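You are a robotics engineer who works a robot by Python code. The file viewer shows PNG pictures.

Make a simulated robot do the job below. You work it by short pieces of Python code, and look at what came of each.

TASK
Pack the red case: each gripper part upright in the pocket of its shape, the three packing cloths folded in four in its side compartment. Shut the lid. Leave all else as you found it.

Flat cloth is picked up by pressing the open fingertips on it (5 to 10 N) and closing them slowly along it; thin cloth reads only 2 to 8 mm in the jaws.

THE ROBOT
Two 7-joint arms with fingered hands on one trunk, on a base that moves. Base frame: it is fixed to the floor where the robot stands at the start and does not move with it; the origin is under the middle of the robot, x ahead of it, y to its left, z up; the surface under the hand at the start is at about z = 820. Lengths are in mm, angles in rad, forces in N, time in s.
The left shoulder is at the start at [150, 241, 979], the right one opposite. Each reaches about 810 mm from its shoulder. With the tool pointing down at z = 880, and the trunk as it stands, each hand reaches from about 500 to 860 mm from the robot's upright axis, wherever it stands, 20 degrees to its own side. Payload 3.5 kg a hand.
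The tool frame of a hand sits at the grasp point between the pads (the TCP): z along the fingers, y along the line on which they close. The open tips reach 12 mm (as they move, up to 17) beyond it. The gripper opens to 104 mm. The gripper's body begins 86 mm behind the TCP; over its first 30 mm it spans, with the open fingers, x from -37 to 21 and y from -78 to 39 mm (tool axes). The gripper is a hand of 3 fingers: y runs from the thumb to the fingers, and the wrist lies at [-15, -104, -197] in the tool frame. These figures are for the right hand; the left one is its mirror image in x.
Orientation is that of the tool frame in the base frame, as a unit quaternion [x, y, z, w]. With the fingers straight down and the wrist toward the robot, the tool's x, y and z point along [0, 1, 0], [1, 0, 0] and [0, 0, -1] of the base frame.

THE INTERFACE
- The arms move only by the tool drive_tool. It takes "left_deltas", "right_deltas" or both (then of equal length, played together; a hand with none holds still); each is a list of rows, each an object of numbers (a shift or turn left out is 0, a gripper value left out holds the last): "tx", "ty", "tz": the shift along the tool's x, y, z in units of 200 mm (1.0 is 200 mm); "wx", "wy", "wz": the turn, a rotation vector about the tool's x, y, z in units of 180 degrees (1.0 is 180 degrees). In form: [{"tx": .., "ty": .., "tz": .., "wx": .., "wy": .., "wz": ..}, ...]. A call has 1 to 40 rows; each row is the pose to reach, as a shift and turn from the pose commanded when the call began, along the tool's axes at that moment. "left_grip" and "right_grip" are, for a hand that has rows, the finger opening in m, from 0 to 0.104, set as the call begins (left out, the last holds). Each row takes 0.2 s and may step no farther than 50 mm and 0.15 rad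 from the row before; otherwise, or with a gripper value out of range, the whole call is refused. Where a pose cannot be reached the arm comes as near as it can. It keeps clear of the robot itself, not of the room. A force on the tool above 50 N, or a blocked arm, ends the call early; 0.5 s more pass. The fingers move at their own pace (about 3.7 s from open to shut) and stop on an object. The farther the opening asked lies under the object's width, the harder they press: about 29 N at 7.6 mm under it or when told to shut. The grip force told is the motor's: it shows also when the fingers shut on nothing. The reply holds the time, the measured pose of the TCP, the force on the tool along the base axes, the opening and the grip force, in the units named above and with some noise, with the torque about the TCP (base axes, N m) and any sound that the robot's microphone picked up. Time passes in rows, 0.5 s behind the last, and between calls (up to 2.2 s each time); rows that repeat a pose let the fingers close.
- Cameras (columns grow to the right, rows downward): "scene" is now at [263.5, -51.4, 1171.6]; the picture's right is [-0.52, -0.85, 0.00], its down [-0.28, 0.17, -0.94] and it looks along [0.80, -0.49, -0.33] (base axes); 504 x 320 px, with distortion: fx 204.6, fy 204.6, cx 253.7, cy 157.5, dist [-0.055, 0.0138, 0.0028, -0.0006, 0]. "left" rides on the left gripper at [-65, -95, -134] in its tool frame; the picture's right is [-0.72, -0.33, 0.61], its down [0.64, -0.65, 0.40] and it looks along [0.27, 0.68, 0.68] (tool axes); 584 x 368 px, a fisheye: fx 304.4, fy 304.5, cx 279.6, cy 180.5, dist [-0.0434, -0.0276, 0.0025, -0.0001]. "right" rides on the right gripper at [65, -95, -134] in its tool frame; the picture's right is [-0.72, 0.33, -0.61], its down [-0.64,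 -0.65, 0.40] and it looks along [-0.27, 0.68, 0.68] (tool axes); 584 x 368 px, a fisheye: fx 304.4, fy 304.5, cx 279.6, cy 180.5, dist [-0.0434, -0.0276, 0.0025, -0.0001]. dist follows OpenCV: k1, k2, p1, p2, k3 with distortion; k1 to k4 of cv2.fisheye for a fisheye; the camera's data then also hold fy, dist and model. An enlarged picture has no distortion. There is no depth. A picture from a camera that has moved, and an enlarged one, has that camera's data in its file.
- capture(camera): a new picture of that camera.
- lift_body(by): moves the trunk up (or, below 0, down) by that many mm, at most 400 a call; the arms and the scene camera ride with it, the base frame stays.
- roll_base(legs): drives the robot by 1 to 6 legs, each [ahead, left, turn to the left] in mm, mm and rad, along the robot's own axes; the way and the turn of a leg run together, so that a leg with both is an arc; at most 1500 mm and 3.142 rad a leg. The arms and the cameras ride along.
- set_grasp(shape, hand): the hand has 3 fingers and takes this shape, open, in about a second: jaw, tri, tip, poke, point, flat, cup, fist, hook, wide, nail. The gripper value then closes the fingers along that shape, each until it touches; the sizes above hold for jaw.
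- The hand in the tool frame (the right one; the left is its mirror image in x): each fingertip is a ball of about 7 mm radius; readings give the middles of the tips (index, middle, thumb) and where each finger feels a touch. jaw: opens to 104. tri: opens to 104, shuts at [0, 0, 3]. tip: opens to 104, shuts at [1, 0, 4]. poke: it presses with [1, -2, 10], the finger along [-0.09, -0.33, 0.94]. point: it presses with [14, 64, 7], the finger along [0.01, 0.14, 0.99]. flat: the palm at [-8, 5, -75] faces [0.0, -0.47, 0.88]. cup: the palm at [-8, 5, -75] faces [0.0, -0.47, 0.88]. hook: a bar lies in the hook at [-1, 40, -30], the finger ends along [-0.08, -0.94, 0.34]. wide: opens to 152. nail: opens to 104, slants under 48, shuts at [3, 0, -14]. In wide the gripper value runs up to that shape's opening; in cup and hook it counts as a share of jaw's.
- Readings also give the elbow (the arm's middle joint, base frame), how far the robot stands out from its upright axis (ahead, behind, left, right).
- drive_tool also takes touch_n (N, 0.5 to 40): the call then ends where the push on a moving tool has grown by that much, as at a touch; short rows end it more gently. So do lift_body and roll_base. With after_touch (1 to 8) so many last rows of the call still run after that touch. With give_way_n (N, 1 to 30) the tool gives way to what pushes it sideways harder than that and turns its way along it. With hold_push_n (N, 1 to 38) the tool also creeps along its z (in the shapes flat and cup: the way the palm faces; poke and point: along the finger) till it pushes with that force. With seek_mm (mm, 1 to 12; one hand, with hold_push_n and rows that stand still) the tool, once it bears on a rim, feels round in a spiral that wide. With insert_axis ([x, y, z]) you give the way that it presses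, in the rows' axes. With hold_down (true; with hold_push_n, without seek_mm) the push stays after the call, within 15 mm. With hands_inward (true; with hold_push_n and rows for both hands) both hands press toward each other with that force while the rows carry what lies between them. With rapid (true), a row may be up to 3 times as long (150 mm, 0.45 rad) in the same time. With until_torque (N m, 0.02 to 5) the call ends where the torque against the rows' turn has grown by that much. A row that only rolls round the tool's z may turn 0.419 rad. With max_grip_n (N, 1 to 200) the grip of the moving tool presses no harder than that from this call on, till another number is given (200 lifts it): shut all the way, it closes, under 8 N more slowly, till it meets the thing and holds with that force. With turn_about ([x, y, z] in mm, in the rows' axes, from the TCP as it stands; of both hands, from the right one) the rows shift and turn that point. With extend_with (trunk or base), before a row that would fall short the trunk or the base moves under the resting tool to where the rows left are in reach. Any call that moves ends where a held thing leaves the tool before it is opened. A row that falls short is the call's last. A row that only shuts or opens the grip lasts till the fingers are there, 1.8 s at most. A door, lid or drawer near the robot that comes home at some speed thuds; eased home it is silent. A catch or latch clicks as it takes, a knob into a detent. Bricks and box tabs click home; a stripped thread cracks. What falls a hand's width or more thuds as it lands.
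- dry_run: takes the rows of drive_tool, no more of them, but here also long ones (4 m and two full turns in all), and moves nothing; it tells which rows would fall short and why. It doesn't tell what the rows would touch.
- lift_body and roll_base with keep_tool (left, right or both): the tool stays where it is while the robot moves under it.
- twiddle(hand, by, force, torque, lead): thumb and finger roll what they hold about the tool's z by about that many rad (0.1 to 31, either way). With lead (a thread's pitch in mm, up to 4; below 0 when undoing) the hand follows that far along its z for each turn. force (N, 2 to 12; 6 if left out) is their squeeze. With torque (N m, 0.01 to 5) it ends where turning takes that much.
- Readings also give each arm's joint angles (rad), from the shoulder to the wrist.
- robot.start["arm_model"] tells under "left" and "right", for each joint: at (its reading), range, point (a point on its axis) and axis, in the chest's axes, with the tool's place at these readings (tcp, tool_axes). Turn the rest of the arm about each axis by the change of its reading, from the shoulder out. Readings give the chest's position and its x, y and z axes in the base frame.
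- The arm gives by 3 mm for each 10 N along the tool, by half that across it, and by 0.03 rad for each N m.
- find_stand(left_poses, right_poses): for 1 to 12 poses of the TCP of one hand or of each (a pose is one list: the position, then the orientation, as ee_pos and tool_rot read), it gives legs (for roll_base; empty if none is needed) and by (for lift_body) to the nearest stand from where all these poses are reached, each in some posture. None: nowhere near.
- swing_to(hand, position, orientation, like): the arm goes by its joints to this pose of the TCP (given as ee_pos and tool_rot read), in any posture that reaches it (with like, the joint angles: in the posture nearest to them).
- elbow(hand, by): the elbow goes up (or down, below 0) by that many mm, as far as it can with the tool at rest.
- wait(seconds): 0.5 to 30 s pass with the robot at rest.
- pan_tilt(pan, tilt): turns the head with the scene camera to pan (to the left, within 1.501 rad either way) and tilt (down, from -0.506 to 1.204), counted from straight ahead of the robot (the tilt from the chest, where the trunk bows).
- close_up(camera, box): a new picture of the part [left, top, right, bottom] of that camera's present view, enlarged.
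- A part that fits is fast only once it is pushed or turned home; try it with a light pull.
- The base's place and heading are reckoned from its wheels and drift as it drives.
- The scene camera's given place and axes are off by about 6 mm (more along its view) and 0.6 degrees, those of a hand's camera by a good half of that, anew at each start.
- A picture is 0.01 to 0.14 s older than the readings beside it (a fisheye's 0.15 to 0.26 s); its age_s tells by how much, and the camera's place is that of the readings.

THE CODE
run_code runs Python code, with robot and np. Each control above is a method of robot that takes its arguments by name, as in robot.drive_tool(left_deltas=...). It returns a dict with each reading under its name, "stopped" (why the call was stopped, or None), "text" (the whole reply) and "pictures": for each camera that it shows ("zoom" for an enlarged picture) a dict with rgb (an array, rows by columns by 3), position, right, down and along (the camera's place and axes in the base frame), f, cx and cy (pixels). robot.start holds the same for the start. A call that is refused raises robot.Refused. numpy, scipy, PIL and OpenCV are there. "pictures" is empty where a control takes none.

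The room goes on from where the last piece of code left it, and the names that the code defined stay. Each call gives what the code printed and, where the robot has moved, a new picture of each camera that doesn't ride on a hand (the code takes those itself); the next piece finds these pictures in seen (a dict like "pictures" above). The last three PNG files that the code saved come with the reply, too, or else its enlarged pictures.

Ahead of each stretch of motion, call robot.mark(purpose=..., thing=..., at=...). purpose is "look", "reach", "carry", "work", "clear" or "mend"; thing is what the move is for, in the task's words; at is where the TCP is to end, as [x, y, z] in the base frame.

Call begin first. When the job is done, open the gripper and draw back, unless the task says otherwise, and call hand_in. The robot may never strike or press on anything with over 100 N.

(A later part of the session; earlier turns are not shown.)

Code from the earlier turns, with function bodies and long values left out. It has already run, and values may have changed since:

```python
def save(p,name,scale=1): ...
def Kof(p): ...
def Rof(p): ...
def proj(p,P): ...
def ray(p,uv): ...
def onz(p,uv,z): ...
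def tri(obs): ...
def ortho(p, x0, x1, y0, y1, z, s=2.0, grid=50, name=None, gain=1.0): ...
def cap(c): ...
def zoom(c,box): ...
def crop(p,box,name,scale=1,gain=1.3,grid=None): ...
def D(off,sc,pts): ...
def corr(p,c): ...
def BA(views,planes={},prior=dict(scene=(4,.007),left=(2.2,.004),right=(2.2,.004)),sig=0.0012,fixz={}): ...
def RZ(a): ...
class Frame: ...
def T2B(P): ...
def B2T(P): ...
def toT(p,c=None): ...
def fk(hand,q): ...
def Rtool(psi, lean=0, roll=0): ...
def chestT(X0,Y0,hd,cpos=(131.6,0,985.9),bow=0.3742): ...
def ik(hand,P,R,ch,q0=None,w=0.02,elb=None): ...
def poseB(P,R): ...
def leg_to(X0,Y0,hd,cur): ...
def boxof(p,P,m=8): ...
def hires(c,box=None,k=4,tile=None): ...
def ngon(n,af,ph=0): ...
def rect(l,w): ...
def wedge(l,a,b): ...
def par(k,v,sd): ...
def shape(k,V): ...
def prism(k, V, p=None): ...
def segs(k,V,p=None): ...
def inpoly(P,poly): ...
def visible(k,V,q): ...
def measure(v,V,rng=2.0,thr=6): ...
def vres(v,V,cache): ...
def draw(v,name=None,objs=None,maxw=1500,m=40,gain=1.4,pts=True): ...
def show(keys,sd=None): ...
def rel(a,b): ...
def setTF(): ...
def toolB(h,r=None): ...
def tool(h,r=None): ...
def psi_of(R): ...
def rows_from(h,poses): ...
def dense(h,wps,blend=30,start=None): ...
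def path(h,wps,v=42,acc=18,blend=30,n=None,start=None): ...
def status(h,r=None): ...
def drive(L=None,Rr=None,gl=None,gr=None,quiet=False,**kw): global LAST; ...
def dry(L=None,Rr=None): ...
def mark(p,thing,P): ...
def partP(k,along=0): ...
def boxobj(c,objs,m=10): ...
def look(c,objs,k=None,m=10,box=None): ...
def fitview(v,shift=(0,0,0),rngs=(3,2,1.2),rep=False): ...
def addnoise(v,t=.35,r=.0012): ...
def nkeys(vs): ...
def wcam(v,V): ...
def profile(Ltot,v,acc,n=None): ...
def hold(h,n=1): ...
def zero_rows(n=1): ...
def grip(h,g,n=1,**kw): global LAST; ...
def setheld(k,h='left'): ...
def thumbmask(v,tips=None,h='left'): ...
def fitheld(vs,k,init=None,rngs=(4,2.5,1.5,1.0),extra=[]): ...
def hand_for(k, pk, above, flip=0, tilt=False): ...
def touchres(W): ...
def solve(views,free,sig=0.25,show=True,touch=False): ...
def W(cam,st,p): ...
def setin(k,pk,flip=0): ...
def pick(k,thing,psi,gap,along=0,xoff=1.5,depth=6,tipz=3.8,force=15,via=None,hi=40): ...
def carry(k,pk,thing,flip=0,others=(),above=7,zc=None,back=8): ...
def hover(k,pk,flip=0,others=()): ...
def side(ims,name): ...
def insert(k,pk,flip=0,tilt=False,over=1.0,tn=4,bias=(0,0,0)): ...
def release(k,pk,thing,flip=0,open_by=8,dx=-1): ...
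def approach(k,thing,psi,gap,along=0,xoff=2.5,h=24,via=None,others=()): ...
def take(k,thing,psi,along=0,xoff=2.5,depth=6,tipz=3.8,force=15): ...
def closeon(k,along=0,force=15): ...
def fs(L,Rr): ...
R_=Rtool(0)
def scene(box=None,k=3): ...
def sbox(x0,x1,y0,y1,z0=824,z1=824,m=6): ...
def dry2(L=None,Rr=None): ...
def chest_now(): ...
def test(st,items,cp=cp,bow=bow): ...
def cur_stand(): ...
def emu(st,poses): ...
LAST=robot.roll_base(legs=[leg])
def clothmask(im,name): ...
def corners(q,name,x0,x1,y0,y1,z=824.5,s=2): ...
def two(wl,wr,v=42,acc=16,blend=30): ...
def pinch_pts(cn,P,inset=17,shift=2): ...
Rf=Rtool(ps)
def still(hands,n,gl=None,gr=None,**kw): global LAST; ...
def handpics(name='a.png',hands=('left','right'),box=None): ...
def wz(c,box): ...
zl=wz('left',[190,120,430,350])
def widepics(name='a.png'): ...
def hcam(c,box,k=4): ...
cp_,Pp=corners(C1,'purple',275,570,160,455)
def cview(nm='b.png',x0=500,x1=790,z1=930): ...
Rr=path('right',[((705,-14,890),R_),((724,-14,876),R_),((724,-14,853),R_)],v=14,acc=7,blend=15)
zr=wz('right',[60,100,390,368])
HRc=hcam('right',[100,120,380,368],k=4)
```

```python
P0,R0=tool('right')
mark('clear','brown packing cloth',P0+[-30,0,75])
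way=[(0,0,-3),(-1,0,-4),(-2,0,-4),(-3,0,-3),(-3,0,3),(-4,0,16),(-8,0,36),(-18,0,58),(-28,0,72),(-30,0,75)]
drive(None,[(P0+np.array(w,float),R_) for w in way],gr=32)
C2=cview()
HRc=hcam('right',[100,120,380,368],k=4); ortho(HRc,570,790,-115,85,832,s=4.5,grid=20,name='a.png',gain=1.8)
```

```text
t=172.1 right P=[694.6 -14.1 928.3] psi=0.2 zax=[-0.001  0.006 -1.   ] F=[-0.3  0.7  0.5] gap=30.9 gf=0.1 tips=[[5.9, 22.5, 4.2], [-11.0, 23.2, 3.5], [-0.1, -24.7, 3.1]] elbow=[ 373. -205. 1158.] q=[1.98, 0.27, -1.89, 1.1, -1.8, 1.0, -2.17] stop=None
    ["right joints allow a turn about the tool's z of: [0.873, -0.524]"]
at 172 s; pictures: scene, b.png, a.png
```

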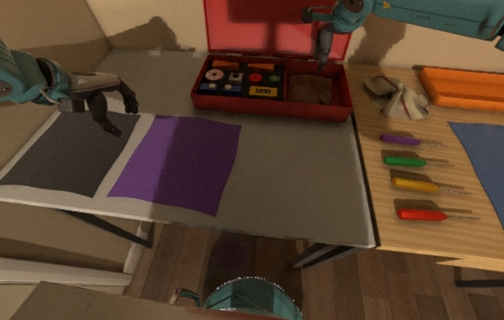

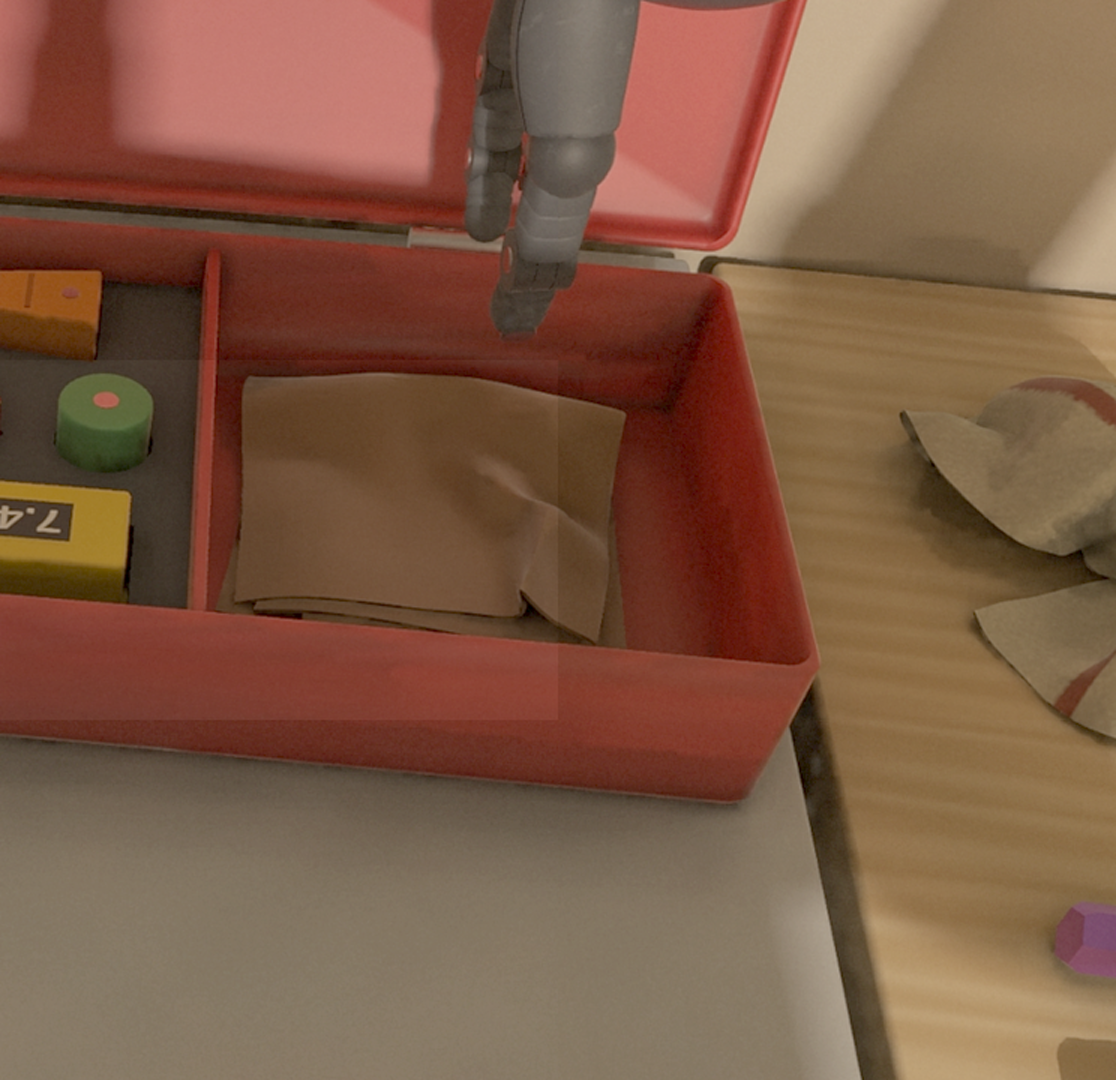

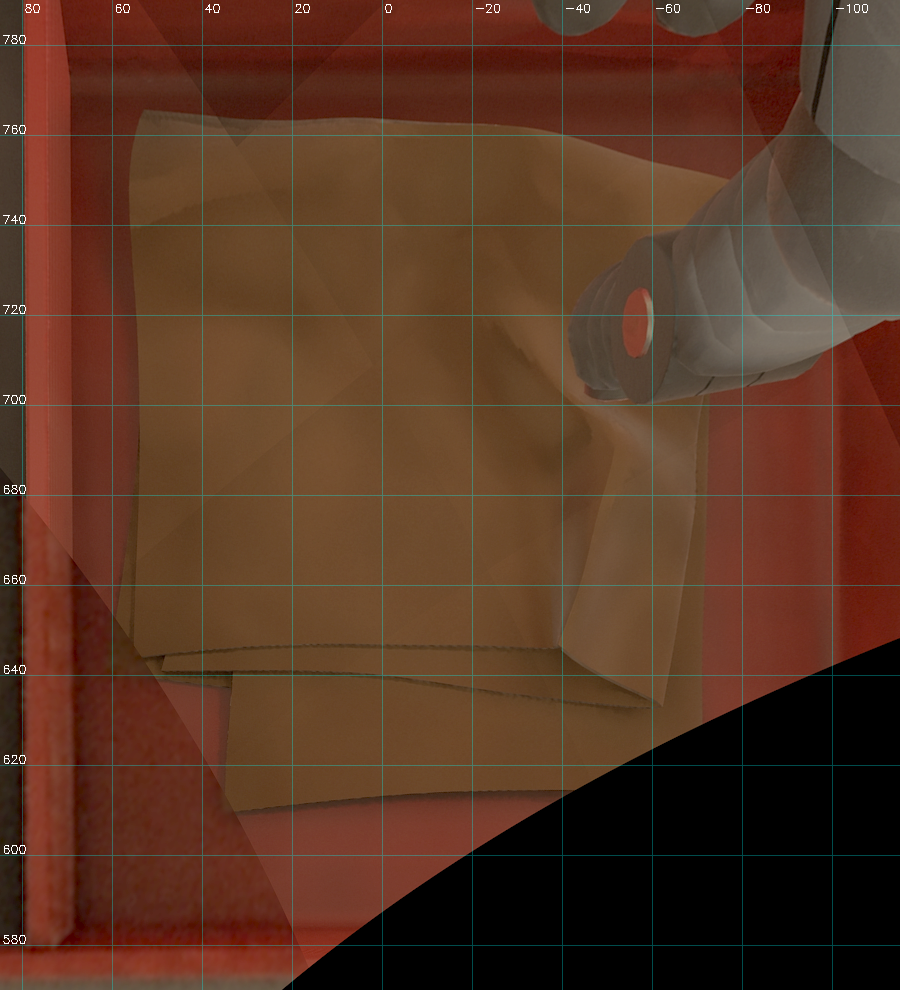

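```python
def first_pinch(name,pl,pr,ps,via_l=(),via_r=()):
    global Rf
    Rf=Rtool(ps)
    L,Rr=two(list(via_l)+[(np.r_[pl,865],Rf),(np.r_[pl,836.5],Rf)],list(via_r)+[(np.r_[pr+[8,-5],885],Rf),(np.r_[pr,860],Rf),(np.r_[pr,836.5],Rf)],v=38,acc=13,blend=25)
    t=dry2(L,Rr); print(len(L),t)
    if 'every row' not in t: return False
    mark('reach',name,np.r_[pl,834]); drive(L,Rr,gl=50,gr=50)
    if LAST['stopped']: return False
    mark('work',name,np.r_[pl,834]); still(['left','right'],4,hold_push_n=7,max_grip_n=25)
    if min(LAST['left_wrist_force'][2],LAST['right_wrist_force'][2])<4: return False
    still(['left','right'],8,gl=0,gr=0,hold_push_n=7); return True
C1=scene(sbox(270,580,150,470),k=4); ortho(C1,250,600,140,480,824.5,s=2,grid=50,name='c.png',gain=1.6)
ppl,ppr,pps=pinch_pts(cp_,Pp,shift=11); print(ppl,ppr,pps)
ok=first_pinch('purple packing cloth',ppl,ppr,pps,via_r=[((560,70,928),R_)])
handpics()
C2=scene(sbox(270,580,150,470),k=4); ortho(C2,250,600,140,480,824.5,s=2,grid=50,name='b.png',gain=1.6)
```

```text
[431.66263124 411.91487899] [421.96229646 193.65734644] -2.5448043798130953
14 every row is in reach
t=175.4 left P=[431.5 411.5 836.6] psi=-2.9 zax=[ 0.004  0.002 -1.   ] F=[ 0.3 -0.4  0.1] gap=49.6 gf=0.1 tips=[[-5.9, 32.0, 3.7], [11.2, 31.9, 3.6], [-0.1, -32.9, 3.1]] elbow=[ 139.  628. 1095.] q=[1.67, 1.47, -1.75, 2.36, 0.77, -1.0, 1.09] stop=None
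    ["left joints allow a turn about the tool's z of: [3.84, -1.92]", "right joints allow a turn about the tool's z of: [0.873, -1.396]"]
t=175.4 right P=[421.9 193.7 837. ] psi=-2.3 zax=[-0.002 -0.006 -1.   ] F=[-0.9 -0.6  0.6] gap=47.6 gf=0.1 tips=[[5.2, 31.9, 3.7], [-10.6, 31.3, 4.5], [-0.3, -33.3, 3.3]] elbow=[ 376.  -85. 1089.] q=[1.74, -0.13, -1.78, 1.75, -2.25, 1.63, -1.17] stop=None
    ["left joints allow a turn about the tool's z of: [3.84, -1.92]", "right joints allow a turn about the tool's z of: [0.873, -1.396]"]
t=176.7 left P=[431.8 411.2 832.5] psi=-2.9 zax=[ 0.005  0.004 -1.   ] F=[-0.7 -0.1  9.1] gap=50.3 gf=0.1 tips=[[-5.9, 32.0, 3.7], [11.2, 31.9, 3.6], [-0.1, -32.9, 3.1]] elbow=[ 140.  628. 1094.] q=[1.65, 1.46, -1.75, 2.35, 0.75, -0.99, 1.1] stop=None
    ['left_mean force: [-0.29, 0.04, 5.23]', 'right_mean force: [-0.56, -0.26, 4.04]', "left joints allow a turn about the tool's z of: [3.84, -1.92]", "right joints allow a turn about the tool's z of: [0.873, -1.396]"]
t=176.7 right P=[422.  193.6 832.7] psi=-2.3 zax=[ 0.002 -0.004 -1.   ] F=[ 0.3 -0.5  7.1] gap=49.0 gf=0.1 tips=[[5.2, 31.9, 3.7], [-10.6, 31.3, 4.5], [-0.3, -33.3, 3.3]] elbow=[ 376.  -84. 1086.] q=[1.74, -0.13, -1.79, 1.75, -2.26, 1.63, -1.17] stop=None
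    ['left_mean force: [-0.29, 0.04, 5.23]', 'right_mean force: [-0.56, -0.26, 4.04]', "left joints allow a turn about the tool's z of: [3.84, -1.92]", "right joints allow a turn about the tool's z of: [0.873, -1.396]"]
t=180.9 left P=[431.9 410.8 832.5] psi=-2.9 zax=[ 0.01   0.003 -1.   ] F=[-0.1 -1.7  6.1] gap=0.0 gf=24.9 tips=[[-7.4, 3.0, 3.7], [13.5, -0.8, 2.0], [-0.8, -9.1, 2.9]] elbow=[ 140.  628. 1094.] q=[1.65, 1.47, -1.75, 2.35, 0.74, -0.99, 1.1] stop=None
    ['left_mean force: [-0.78, -1.15, 6.64]', 'right_mean force: [0.04, 1.11, 6.61]', "left joints allow a turn about the tool's z of: [3.84, -1.92]", "right joints allow a turn about the tool's z of: [0.873, -1.396]"]
t=180.9 right P=[421.3 194.1 832.9] psi=-2.7 zax=[-0.002  0.001 -1.   ] F=[-0.3  1.1  6.8] gap=0.0 gf=25.1 tips=[[7.4, 1.7, 4.5], [-7.1, 1.7, 4.1], [0.0, -10.3, 3.1]] elbow=[ 376.  -84. 1086.] q=[1.74, -0.13, -1.78, 1.75, -2.26, 1.63, -1.16] stop=None
    ['left_mean force: [-0.78, -1.15, 6.64]', 'right_mean force: [0.04, 1.11, 6.61]', "left joints allow a turn about the tool's z of: [3.84, -1.92]", "right joints allow a turn about the tool's z of: [0.873, -1.396]"]
at 181 s; pictures: scene, c.png, a.png, b.png
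```

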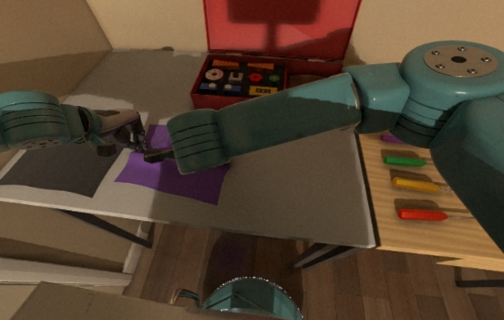

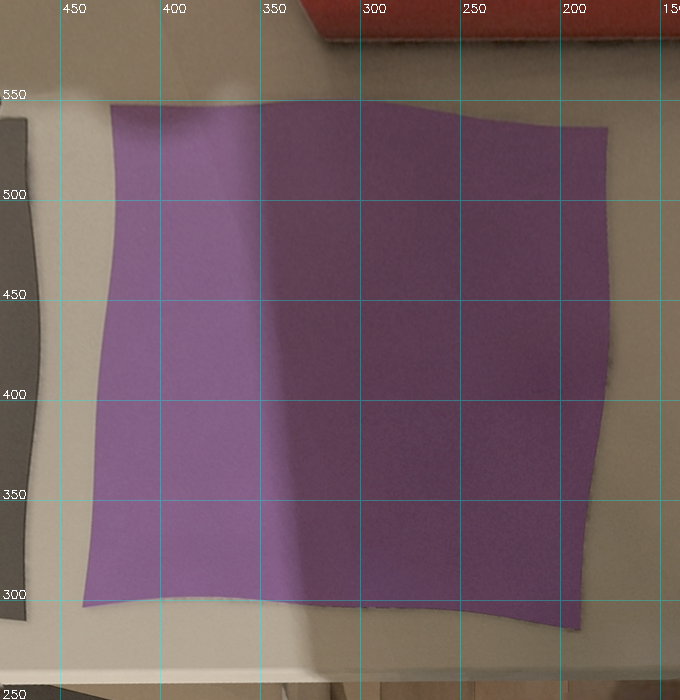

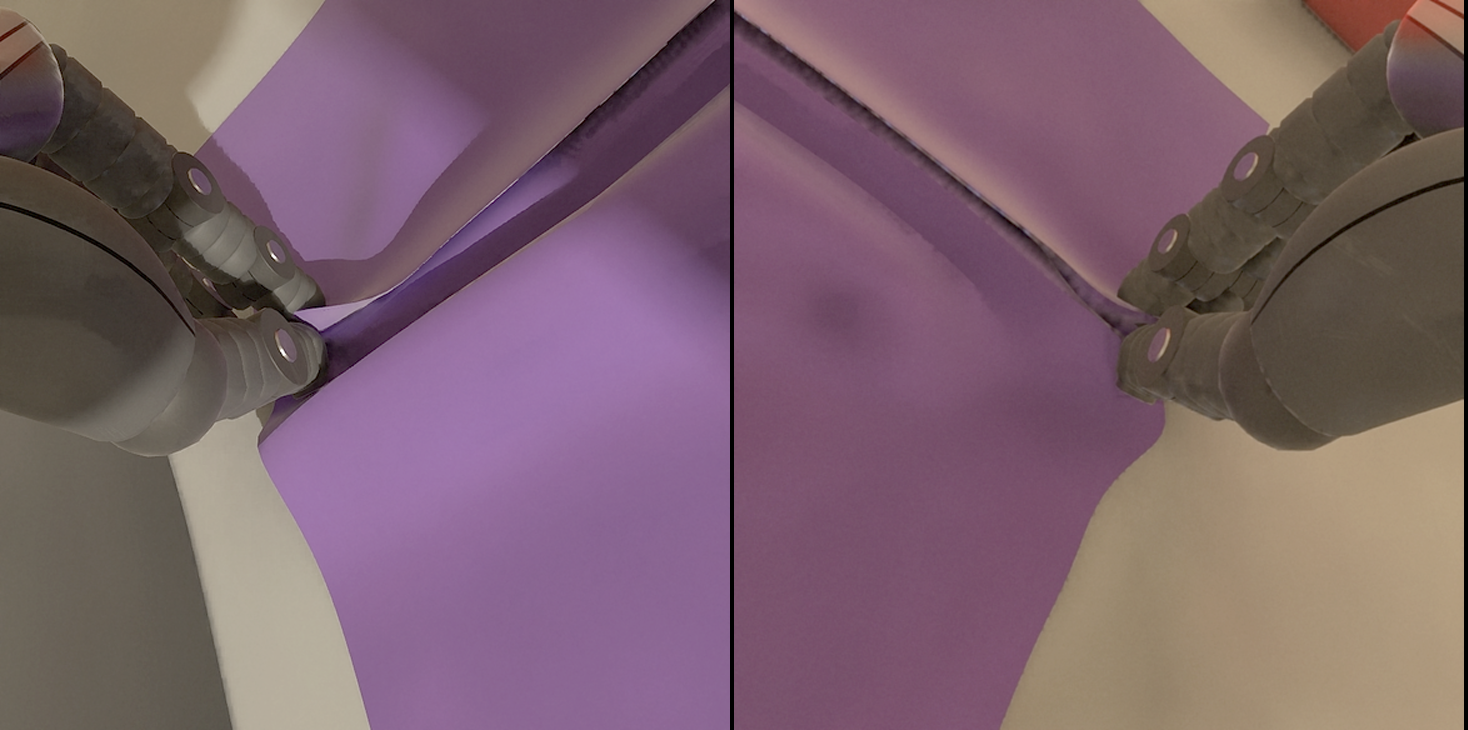

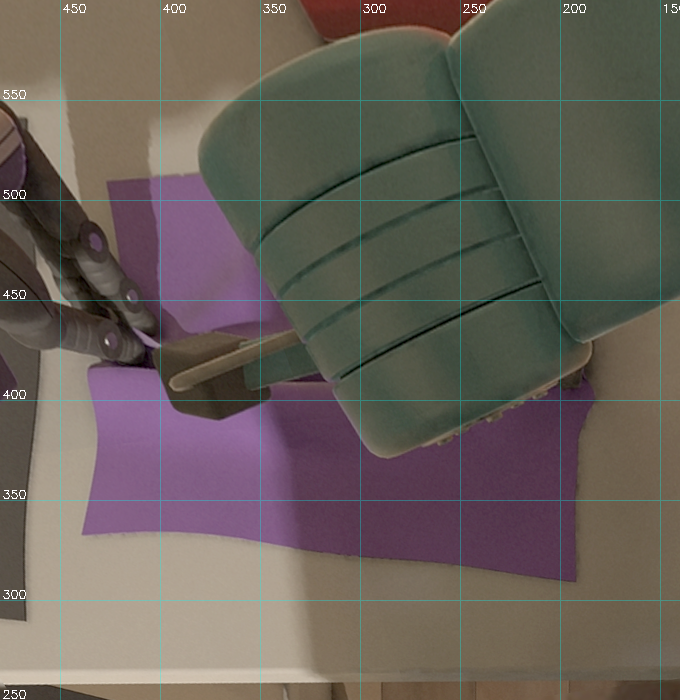

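```python
def lift_carry(name,Yc=20,Xc=548,zt=966,ps2=0):
    Pl0,_=tool('left'); Pr0,_=tool('right'); c=(Pl0+Pr0)/2; w=np.linalg.norm((Pl0-Pr0)[:2])/2-1.0; a0=psi_of(Rf)
    way=[(c+[3,0,60],a0),(c+[25,0,115],a0),(np.array([c[0]+60,c[1]-45*np.sign(c[1]-Yc),zt]),a0),(np.array([Xc,Yc,zt]),ps2)]
    f=lambda s:[(np.array(P)+s*w*Rtool(a)[:,0],Rtool(a)) for P,a in way]
    L,Rr=two(f(1),f(-1),v=32,acc=8,blend=35); t=dry2(L,Rr); print(len(L),t)
    if 'every row' not in t: return False
    mark('carry',name,f(1)[-1][0]); drive(L,Rr); return True
lift_carry('purple packing cloth')
def hangpics():
    global C2,zl,zr
    C2=scene(sbox(440,600,-140,180,824,990),k=4); crop(C2,C2['box'],'b.png',1.5,gain=1.6)
    zl=wz('left',[190,120,430,350]); zr=wz('right',[130,120,370,350]); side([crop(z,[0,0,600,600],None,1.25,gain=1.7) for z in(zl,zr)],'a.png')
hangpics()
```

```text
18 every row is in reach
t=185.0 left P=[549.4 128.8 962.6] psi=0.2 zax=[-0.003 -0.005 -1.   ] F=[-0.1 -0.5  0.1] gap=0.0 gf=25.0 tips=[[-7.4, 3.0, 3.7], [13.1, 0.6, 3.2], [-0.9, -6.8, 2.0]] elbow=[ 370.  413. 1144.] q=[1.91, 0.37, -1.55, 1.77, 1.06, -1.5, 1.41] stop=None
    ["left joints allow a turn about the tool's z of: [2.443, -1.745]", "right joints allow a turn about the tool's z of: [2.618, -0.698]"]
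t=185.0 right P=[549.3 -86.9 963.6] psi=-0.0 zax=[-0.006 -0.001 -1.   ] F=[-0.3  0.1  0. ] gap=0.0 gf=25.1 tips=[[7.4, 1.7, 4.5], [-7.1, 1.7, 4.1], [0.0, -10.3, 3.1]] elbow=[ 312. -345. 1126.] q=[1.86, 0.79, -1.48, 1.95, -2.06, 1.43, -1.96] stop=None
    ["left joints allow a turn about the tool's z of: [2.443, -1.745]", "right joints allow a turn about the tool's z of: [2.618, -0.698]"]
at 185 s; pictures: scene, b.png, a.png
```

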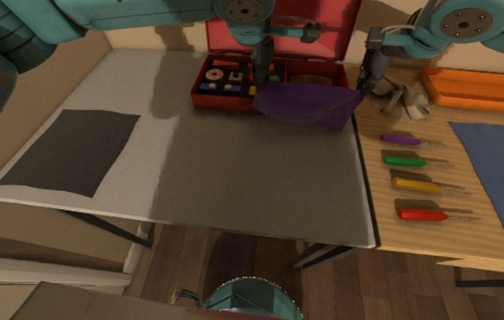

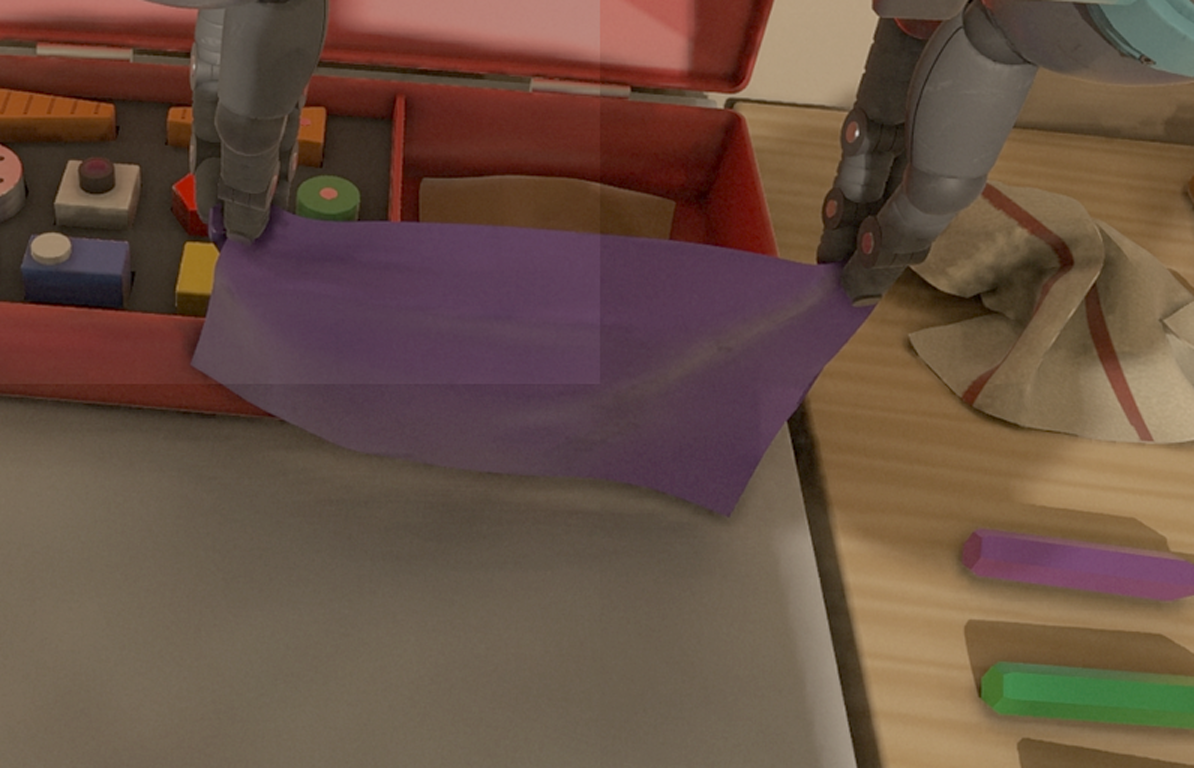

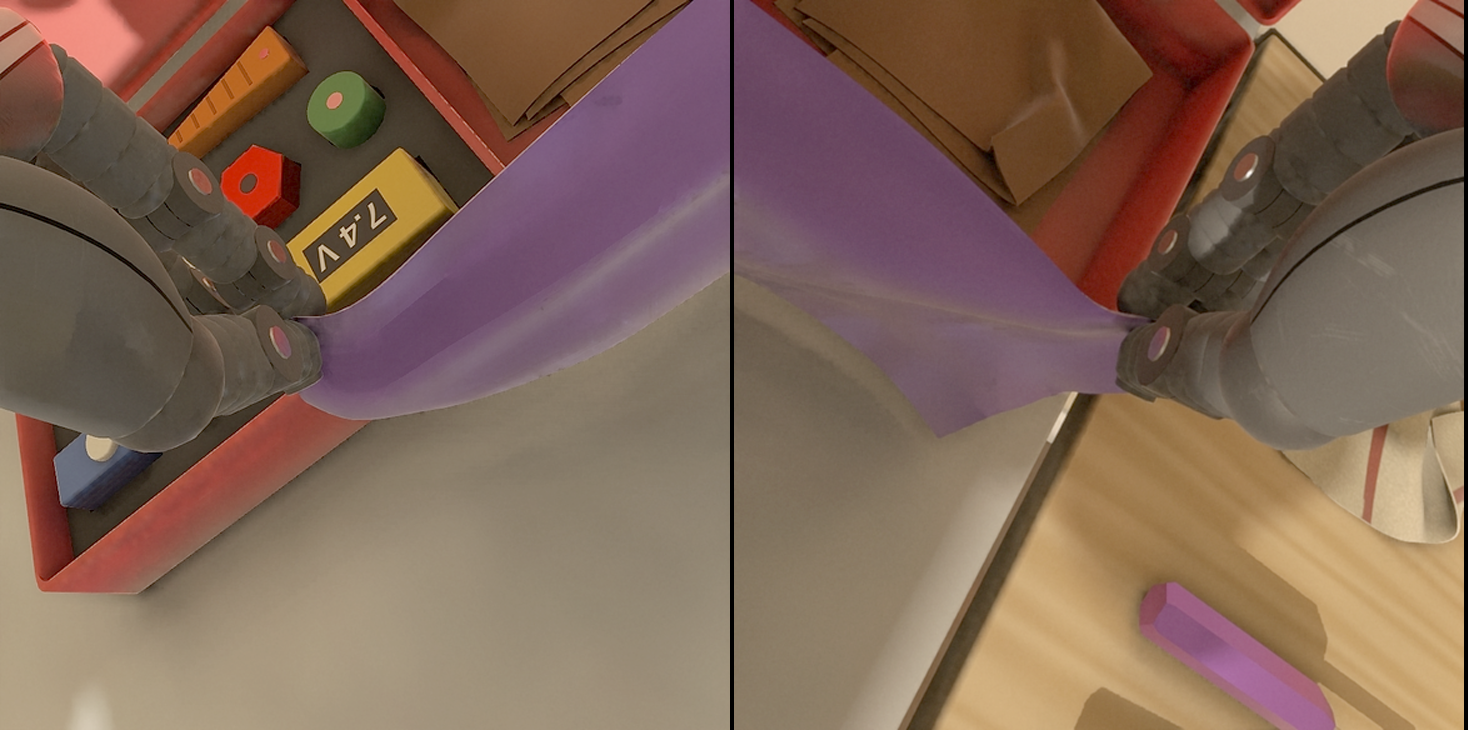

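```python
hangpics(); print(robot.capture(camera='scene').get('time'))
```

```text
None
at 185 s; pictures: b.png, a.png
```

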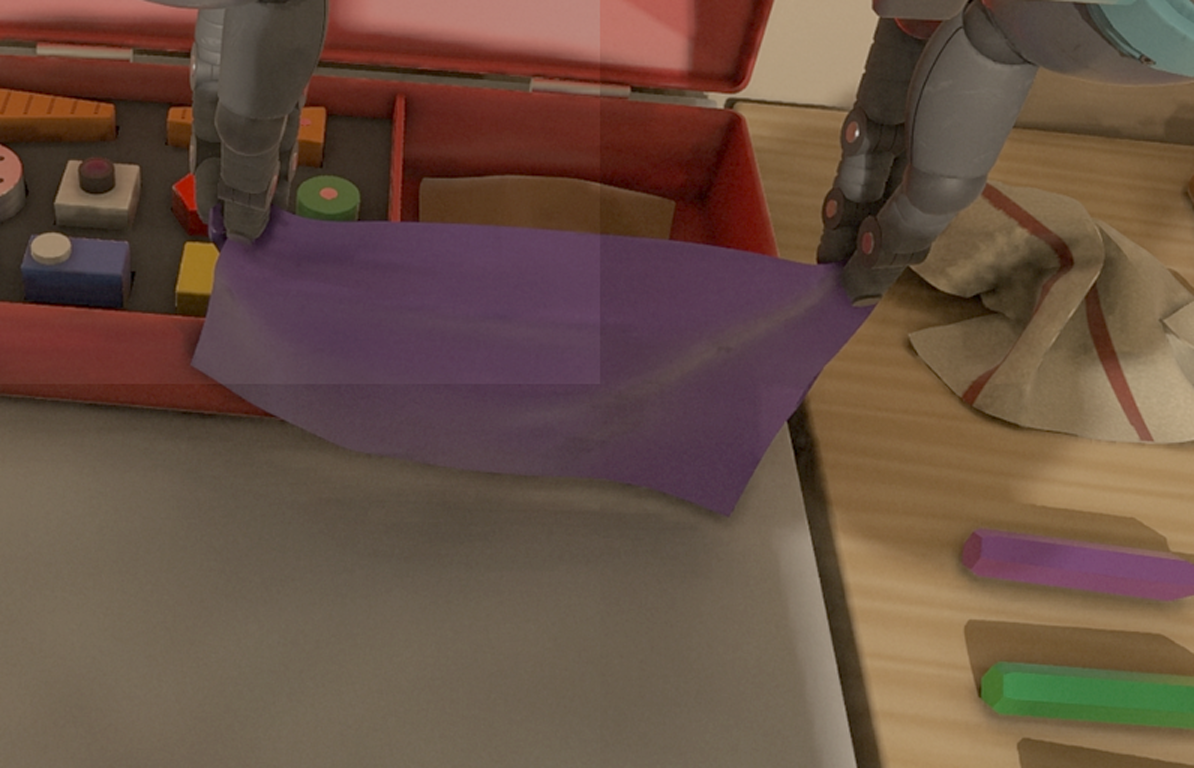

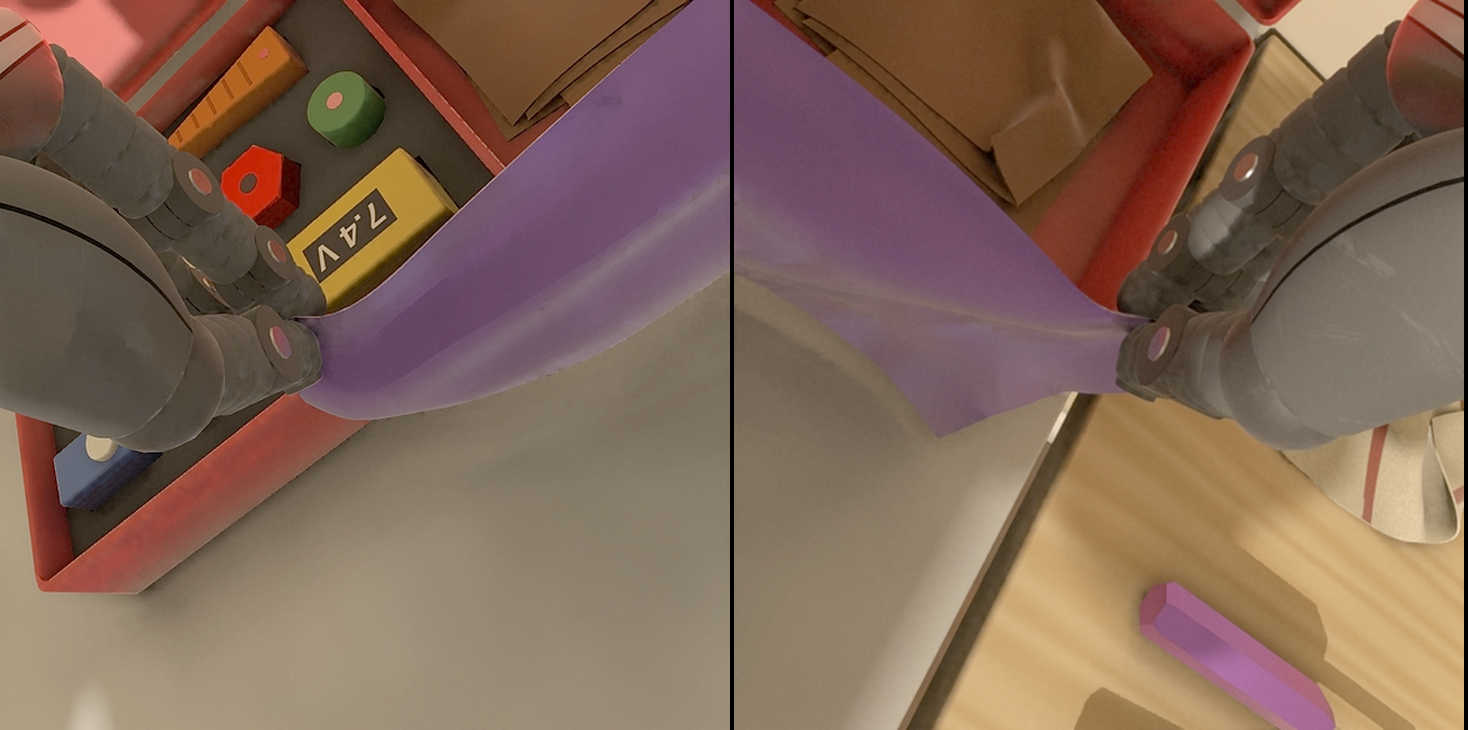

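```python
s=D(C2['box'][:2],1.5,dict(l=(192,363),r=(729,517),m=(480,470)))
print(tri([(C2,s['r']),(zr,np.array([941-734,437])/1.25)]))
for z in(825,840,860,880): print(z,onz(C2,s['l'],z).round(0),onz(C2,s['m'],z).round(0))
HLc=hcam('left',[250,60,584,300],k=3); HRc=hcam('right',[0,60,330,300],k=3)
side([crop(HLc,HLc['box'],None,.76,1.7),crop(HRc,HRc['box'],None,.76,1.7)],'a.png')
```

```text
(array([543.46548205, -85.85999964, 828.97732405]), [0.2, 0.2])
825 [[612. 160. 825.]] [[560.  22. 825.]]
840 [[596. 158. 840.]] [[546.  25. 840.]]
860 [[574. 155. 860.]] [[527.  29. 860.]]
880 [[553. 152. 880.]] [[508.  33. 880.]]
at 185 s; pictures: a.png
```

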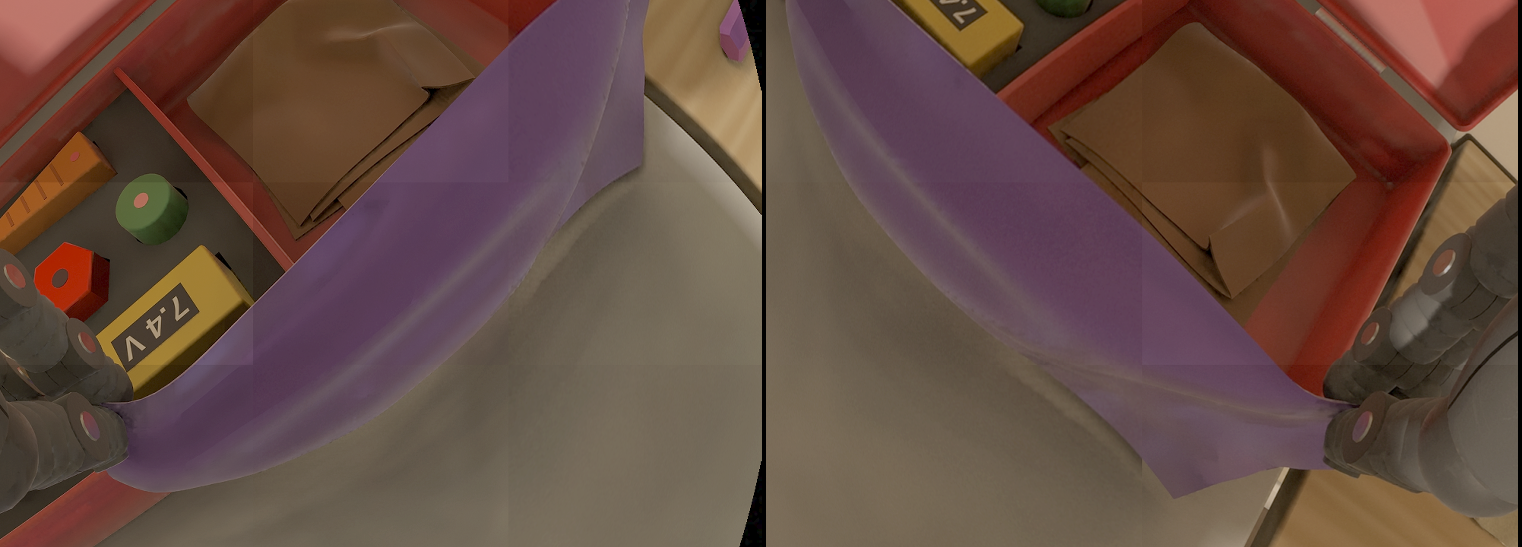

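```python
def laydown(name,way):
    Pl0,_=tool('left'); Pr0,_=tool('right')
    wl=[((x,Pl0[1],z),R_) for x,z in way]; wr=[((x,Pr0[1],z),R_) for x,z in way]
    L,Rr=two(wl,wr,v=16,acc=8,blend=14); t=dry2(L,Rr); print(len(L),t)
    if 'every row' in t:
        mark('work',name,wl[-1][0]); drive(L,Rr)
def flatpics():
    global C2
    C2=scene(sbox(330,600,-140,200,824,860),k=4); ortho(C2,330,590,-150,190,826,s=2.5,grid=50,name='b.png',gain=1.6); widepics()
laydown('purple packing cloth',[(525,952),(490,936),(458,910),(434,880),(421,856),(417,843)])
flatpics()
```

```text
15 every row is in reach
t=188.7 left P=[415.5 129.1 843.9] psi=-0.0 zax=[-0.003  0.002 -1.   ] F=[ 0.2 -1.   1.4] gap=0.0 gf=25.2 tips=[[-7.4, 3.0, 3.7], [13.1, 0.6, 3.2], [-0.9, -6.8, 2.0]] elbow=[ 371.  414. 1084.] q=[1.72, 0.37, -1.77, 2.24, 0.78, -1.65, 1.91] stop=None
    ["left joints allow a turn about the tool's z of: [1.222, -1.222]", "right joints allow a turn about the tool's z of: [5.061, -0.873]"]
t=188.7 right P=[417.8 -87.5 843.8] psi=-0.0 zax=[ 0.007  0.    -1.   ] F=[0.3 0.2 4.8] gap=0.0 gf=25.0 tips=[[7.4, 1.7, 4.5], [-7.1, 1.7, 4.1], [0.0, -10.3, 3.1]] elbow=[ 274. -379. 1064.] q=[1.58, 0.95, -1.65, 2.47, -2.5, 1.5, -1.56] stop=None
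    ["left joints allow a turn about the tool's z of: [1.222, -1.222]", "right joints allow a turn about the tool's z of: [5.061, -0.873]"]
at 189 s; pictures: scene, b.png, a.png
```

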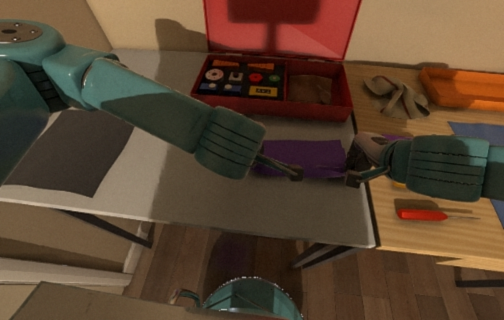

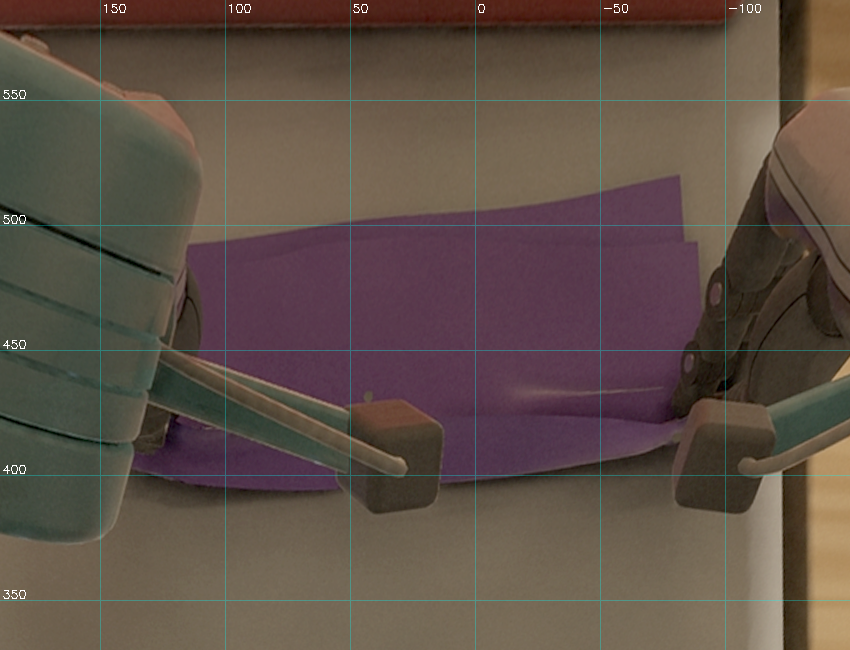

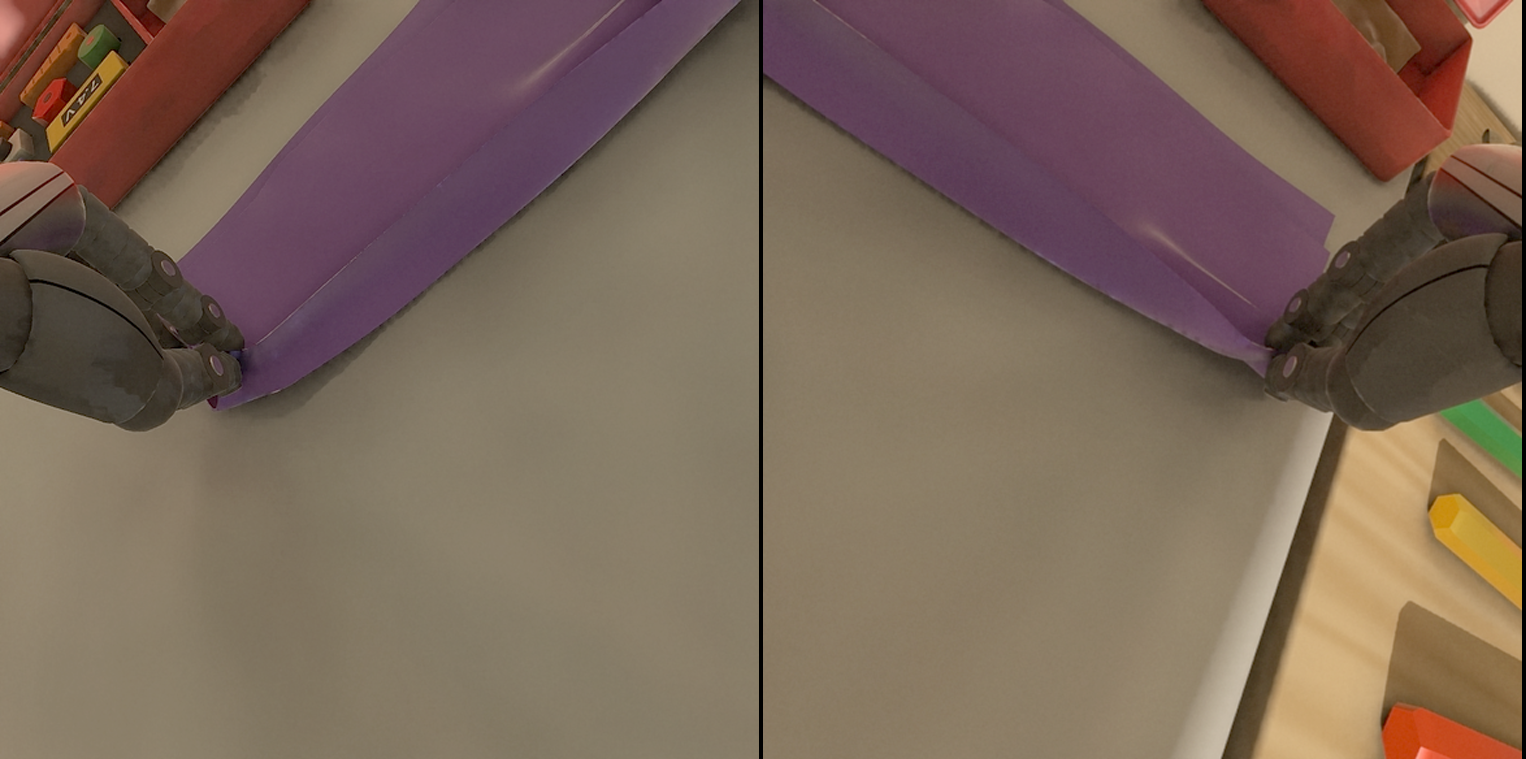

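```python
def letgo2(name):
    Pl0,_=tool('left'); Pr0,_=tool('right'); mark('clear',name,Pl0+[0,0,40])
    dz=[0,0,0,0,0,1,3,8,18,30,38,40]
    drive([(Pl0+[0,0,z],R_) for z in dz],[(Pr0+[0,0,z],R_) for z in dz],gl=50,gr=50)
letgo2('purple packing cloth'); flatpics()
HLc=hcam('left',[200,100,480,340],k=4); HRc=hcam('right',[80,100,360,340],k=4)
side([ortho(HLc,350,540,15,175,825,s=4.5,grid=20,gain=1.9),ortho(HRc,350,540,-130,30,825,s=4.5,grid=20,gain=1.9)],'c.png')
```

```text
t=192.3 left P=[416.2 130.1 883.3] psi=0.2 zax=[-0.003  0.002 -1.   ] F=[ 0.1 -0.6 -0.3] gap=49.0 gf=0.0 tips=[[-5.9, 31.4, 4.5], [10.8, 33.3, 4.5], [0.8, -33.7, 3.0]] elbow=[ 371.  417. 1105.] q=[1.78, 0.38, -1.67, 2.26, 0.9, -1.7, 1.87] stop=None
    ["left joints allow a turn about the tool's z of: [4.538, -1.222]", "right joints allow a turn about the tool's z of: [5.061, -0.873]"]
t=192.3 right P=[417.7 -88.3 882.6] psi=-0.0 zax=[-0.002 -0.003 -1.   ] F=[-0.2 -0.1  0.8] gap=47.9 gf=0.1 tips=[[5.4, 32.0, 4.0], [-11.2, 32.1, 4.5], [-0.1, -33.2, 2.8]] elbow=[ 276. -380. 1084.] q=[1.67, 0.96, -1.57, 2.49, -2.33, 1.55, -1.6] stop=None
    ["left joints allow a turn about the tool's z of: [4.538, -1.222]", "right joints allow a turn about the tool's z of: [5.061, -0.873]"]
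at 192 s; pictures: scene, b.png, a.png, c.png
```

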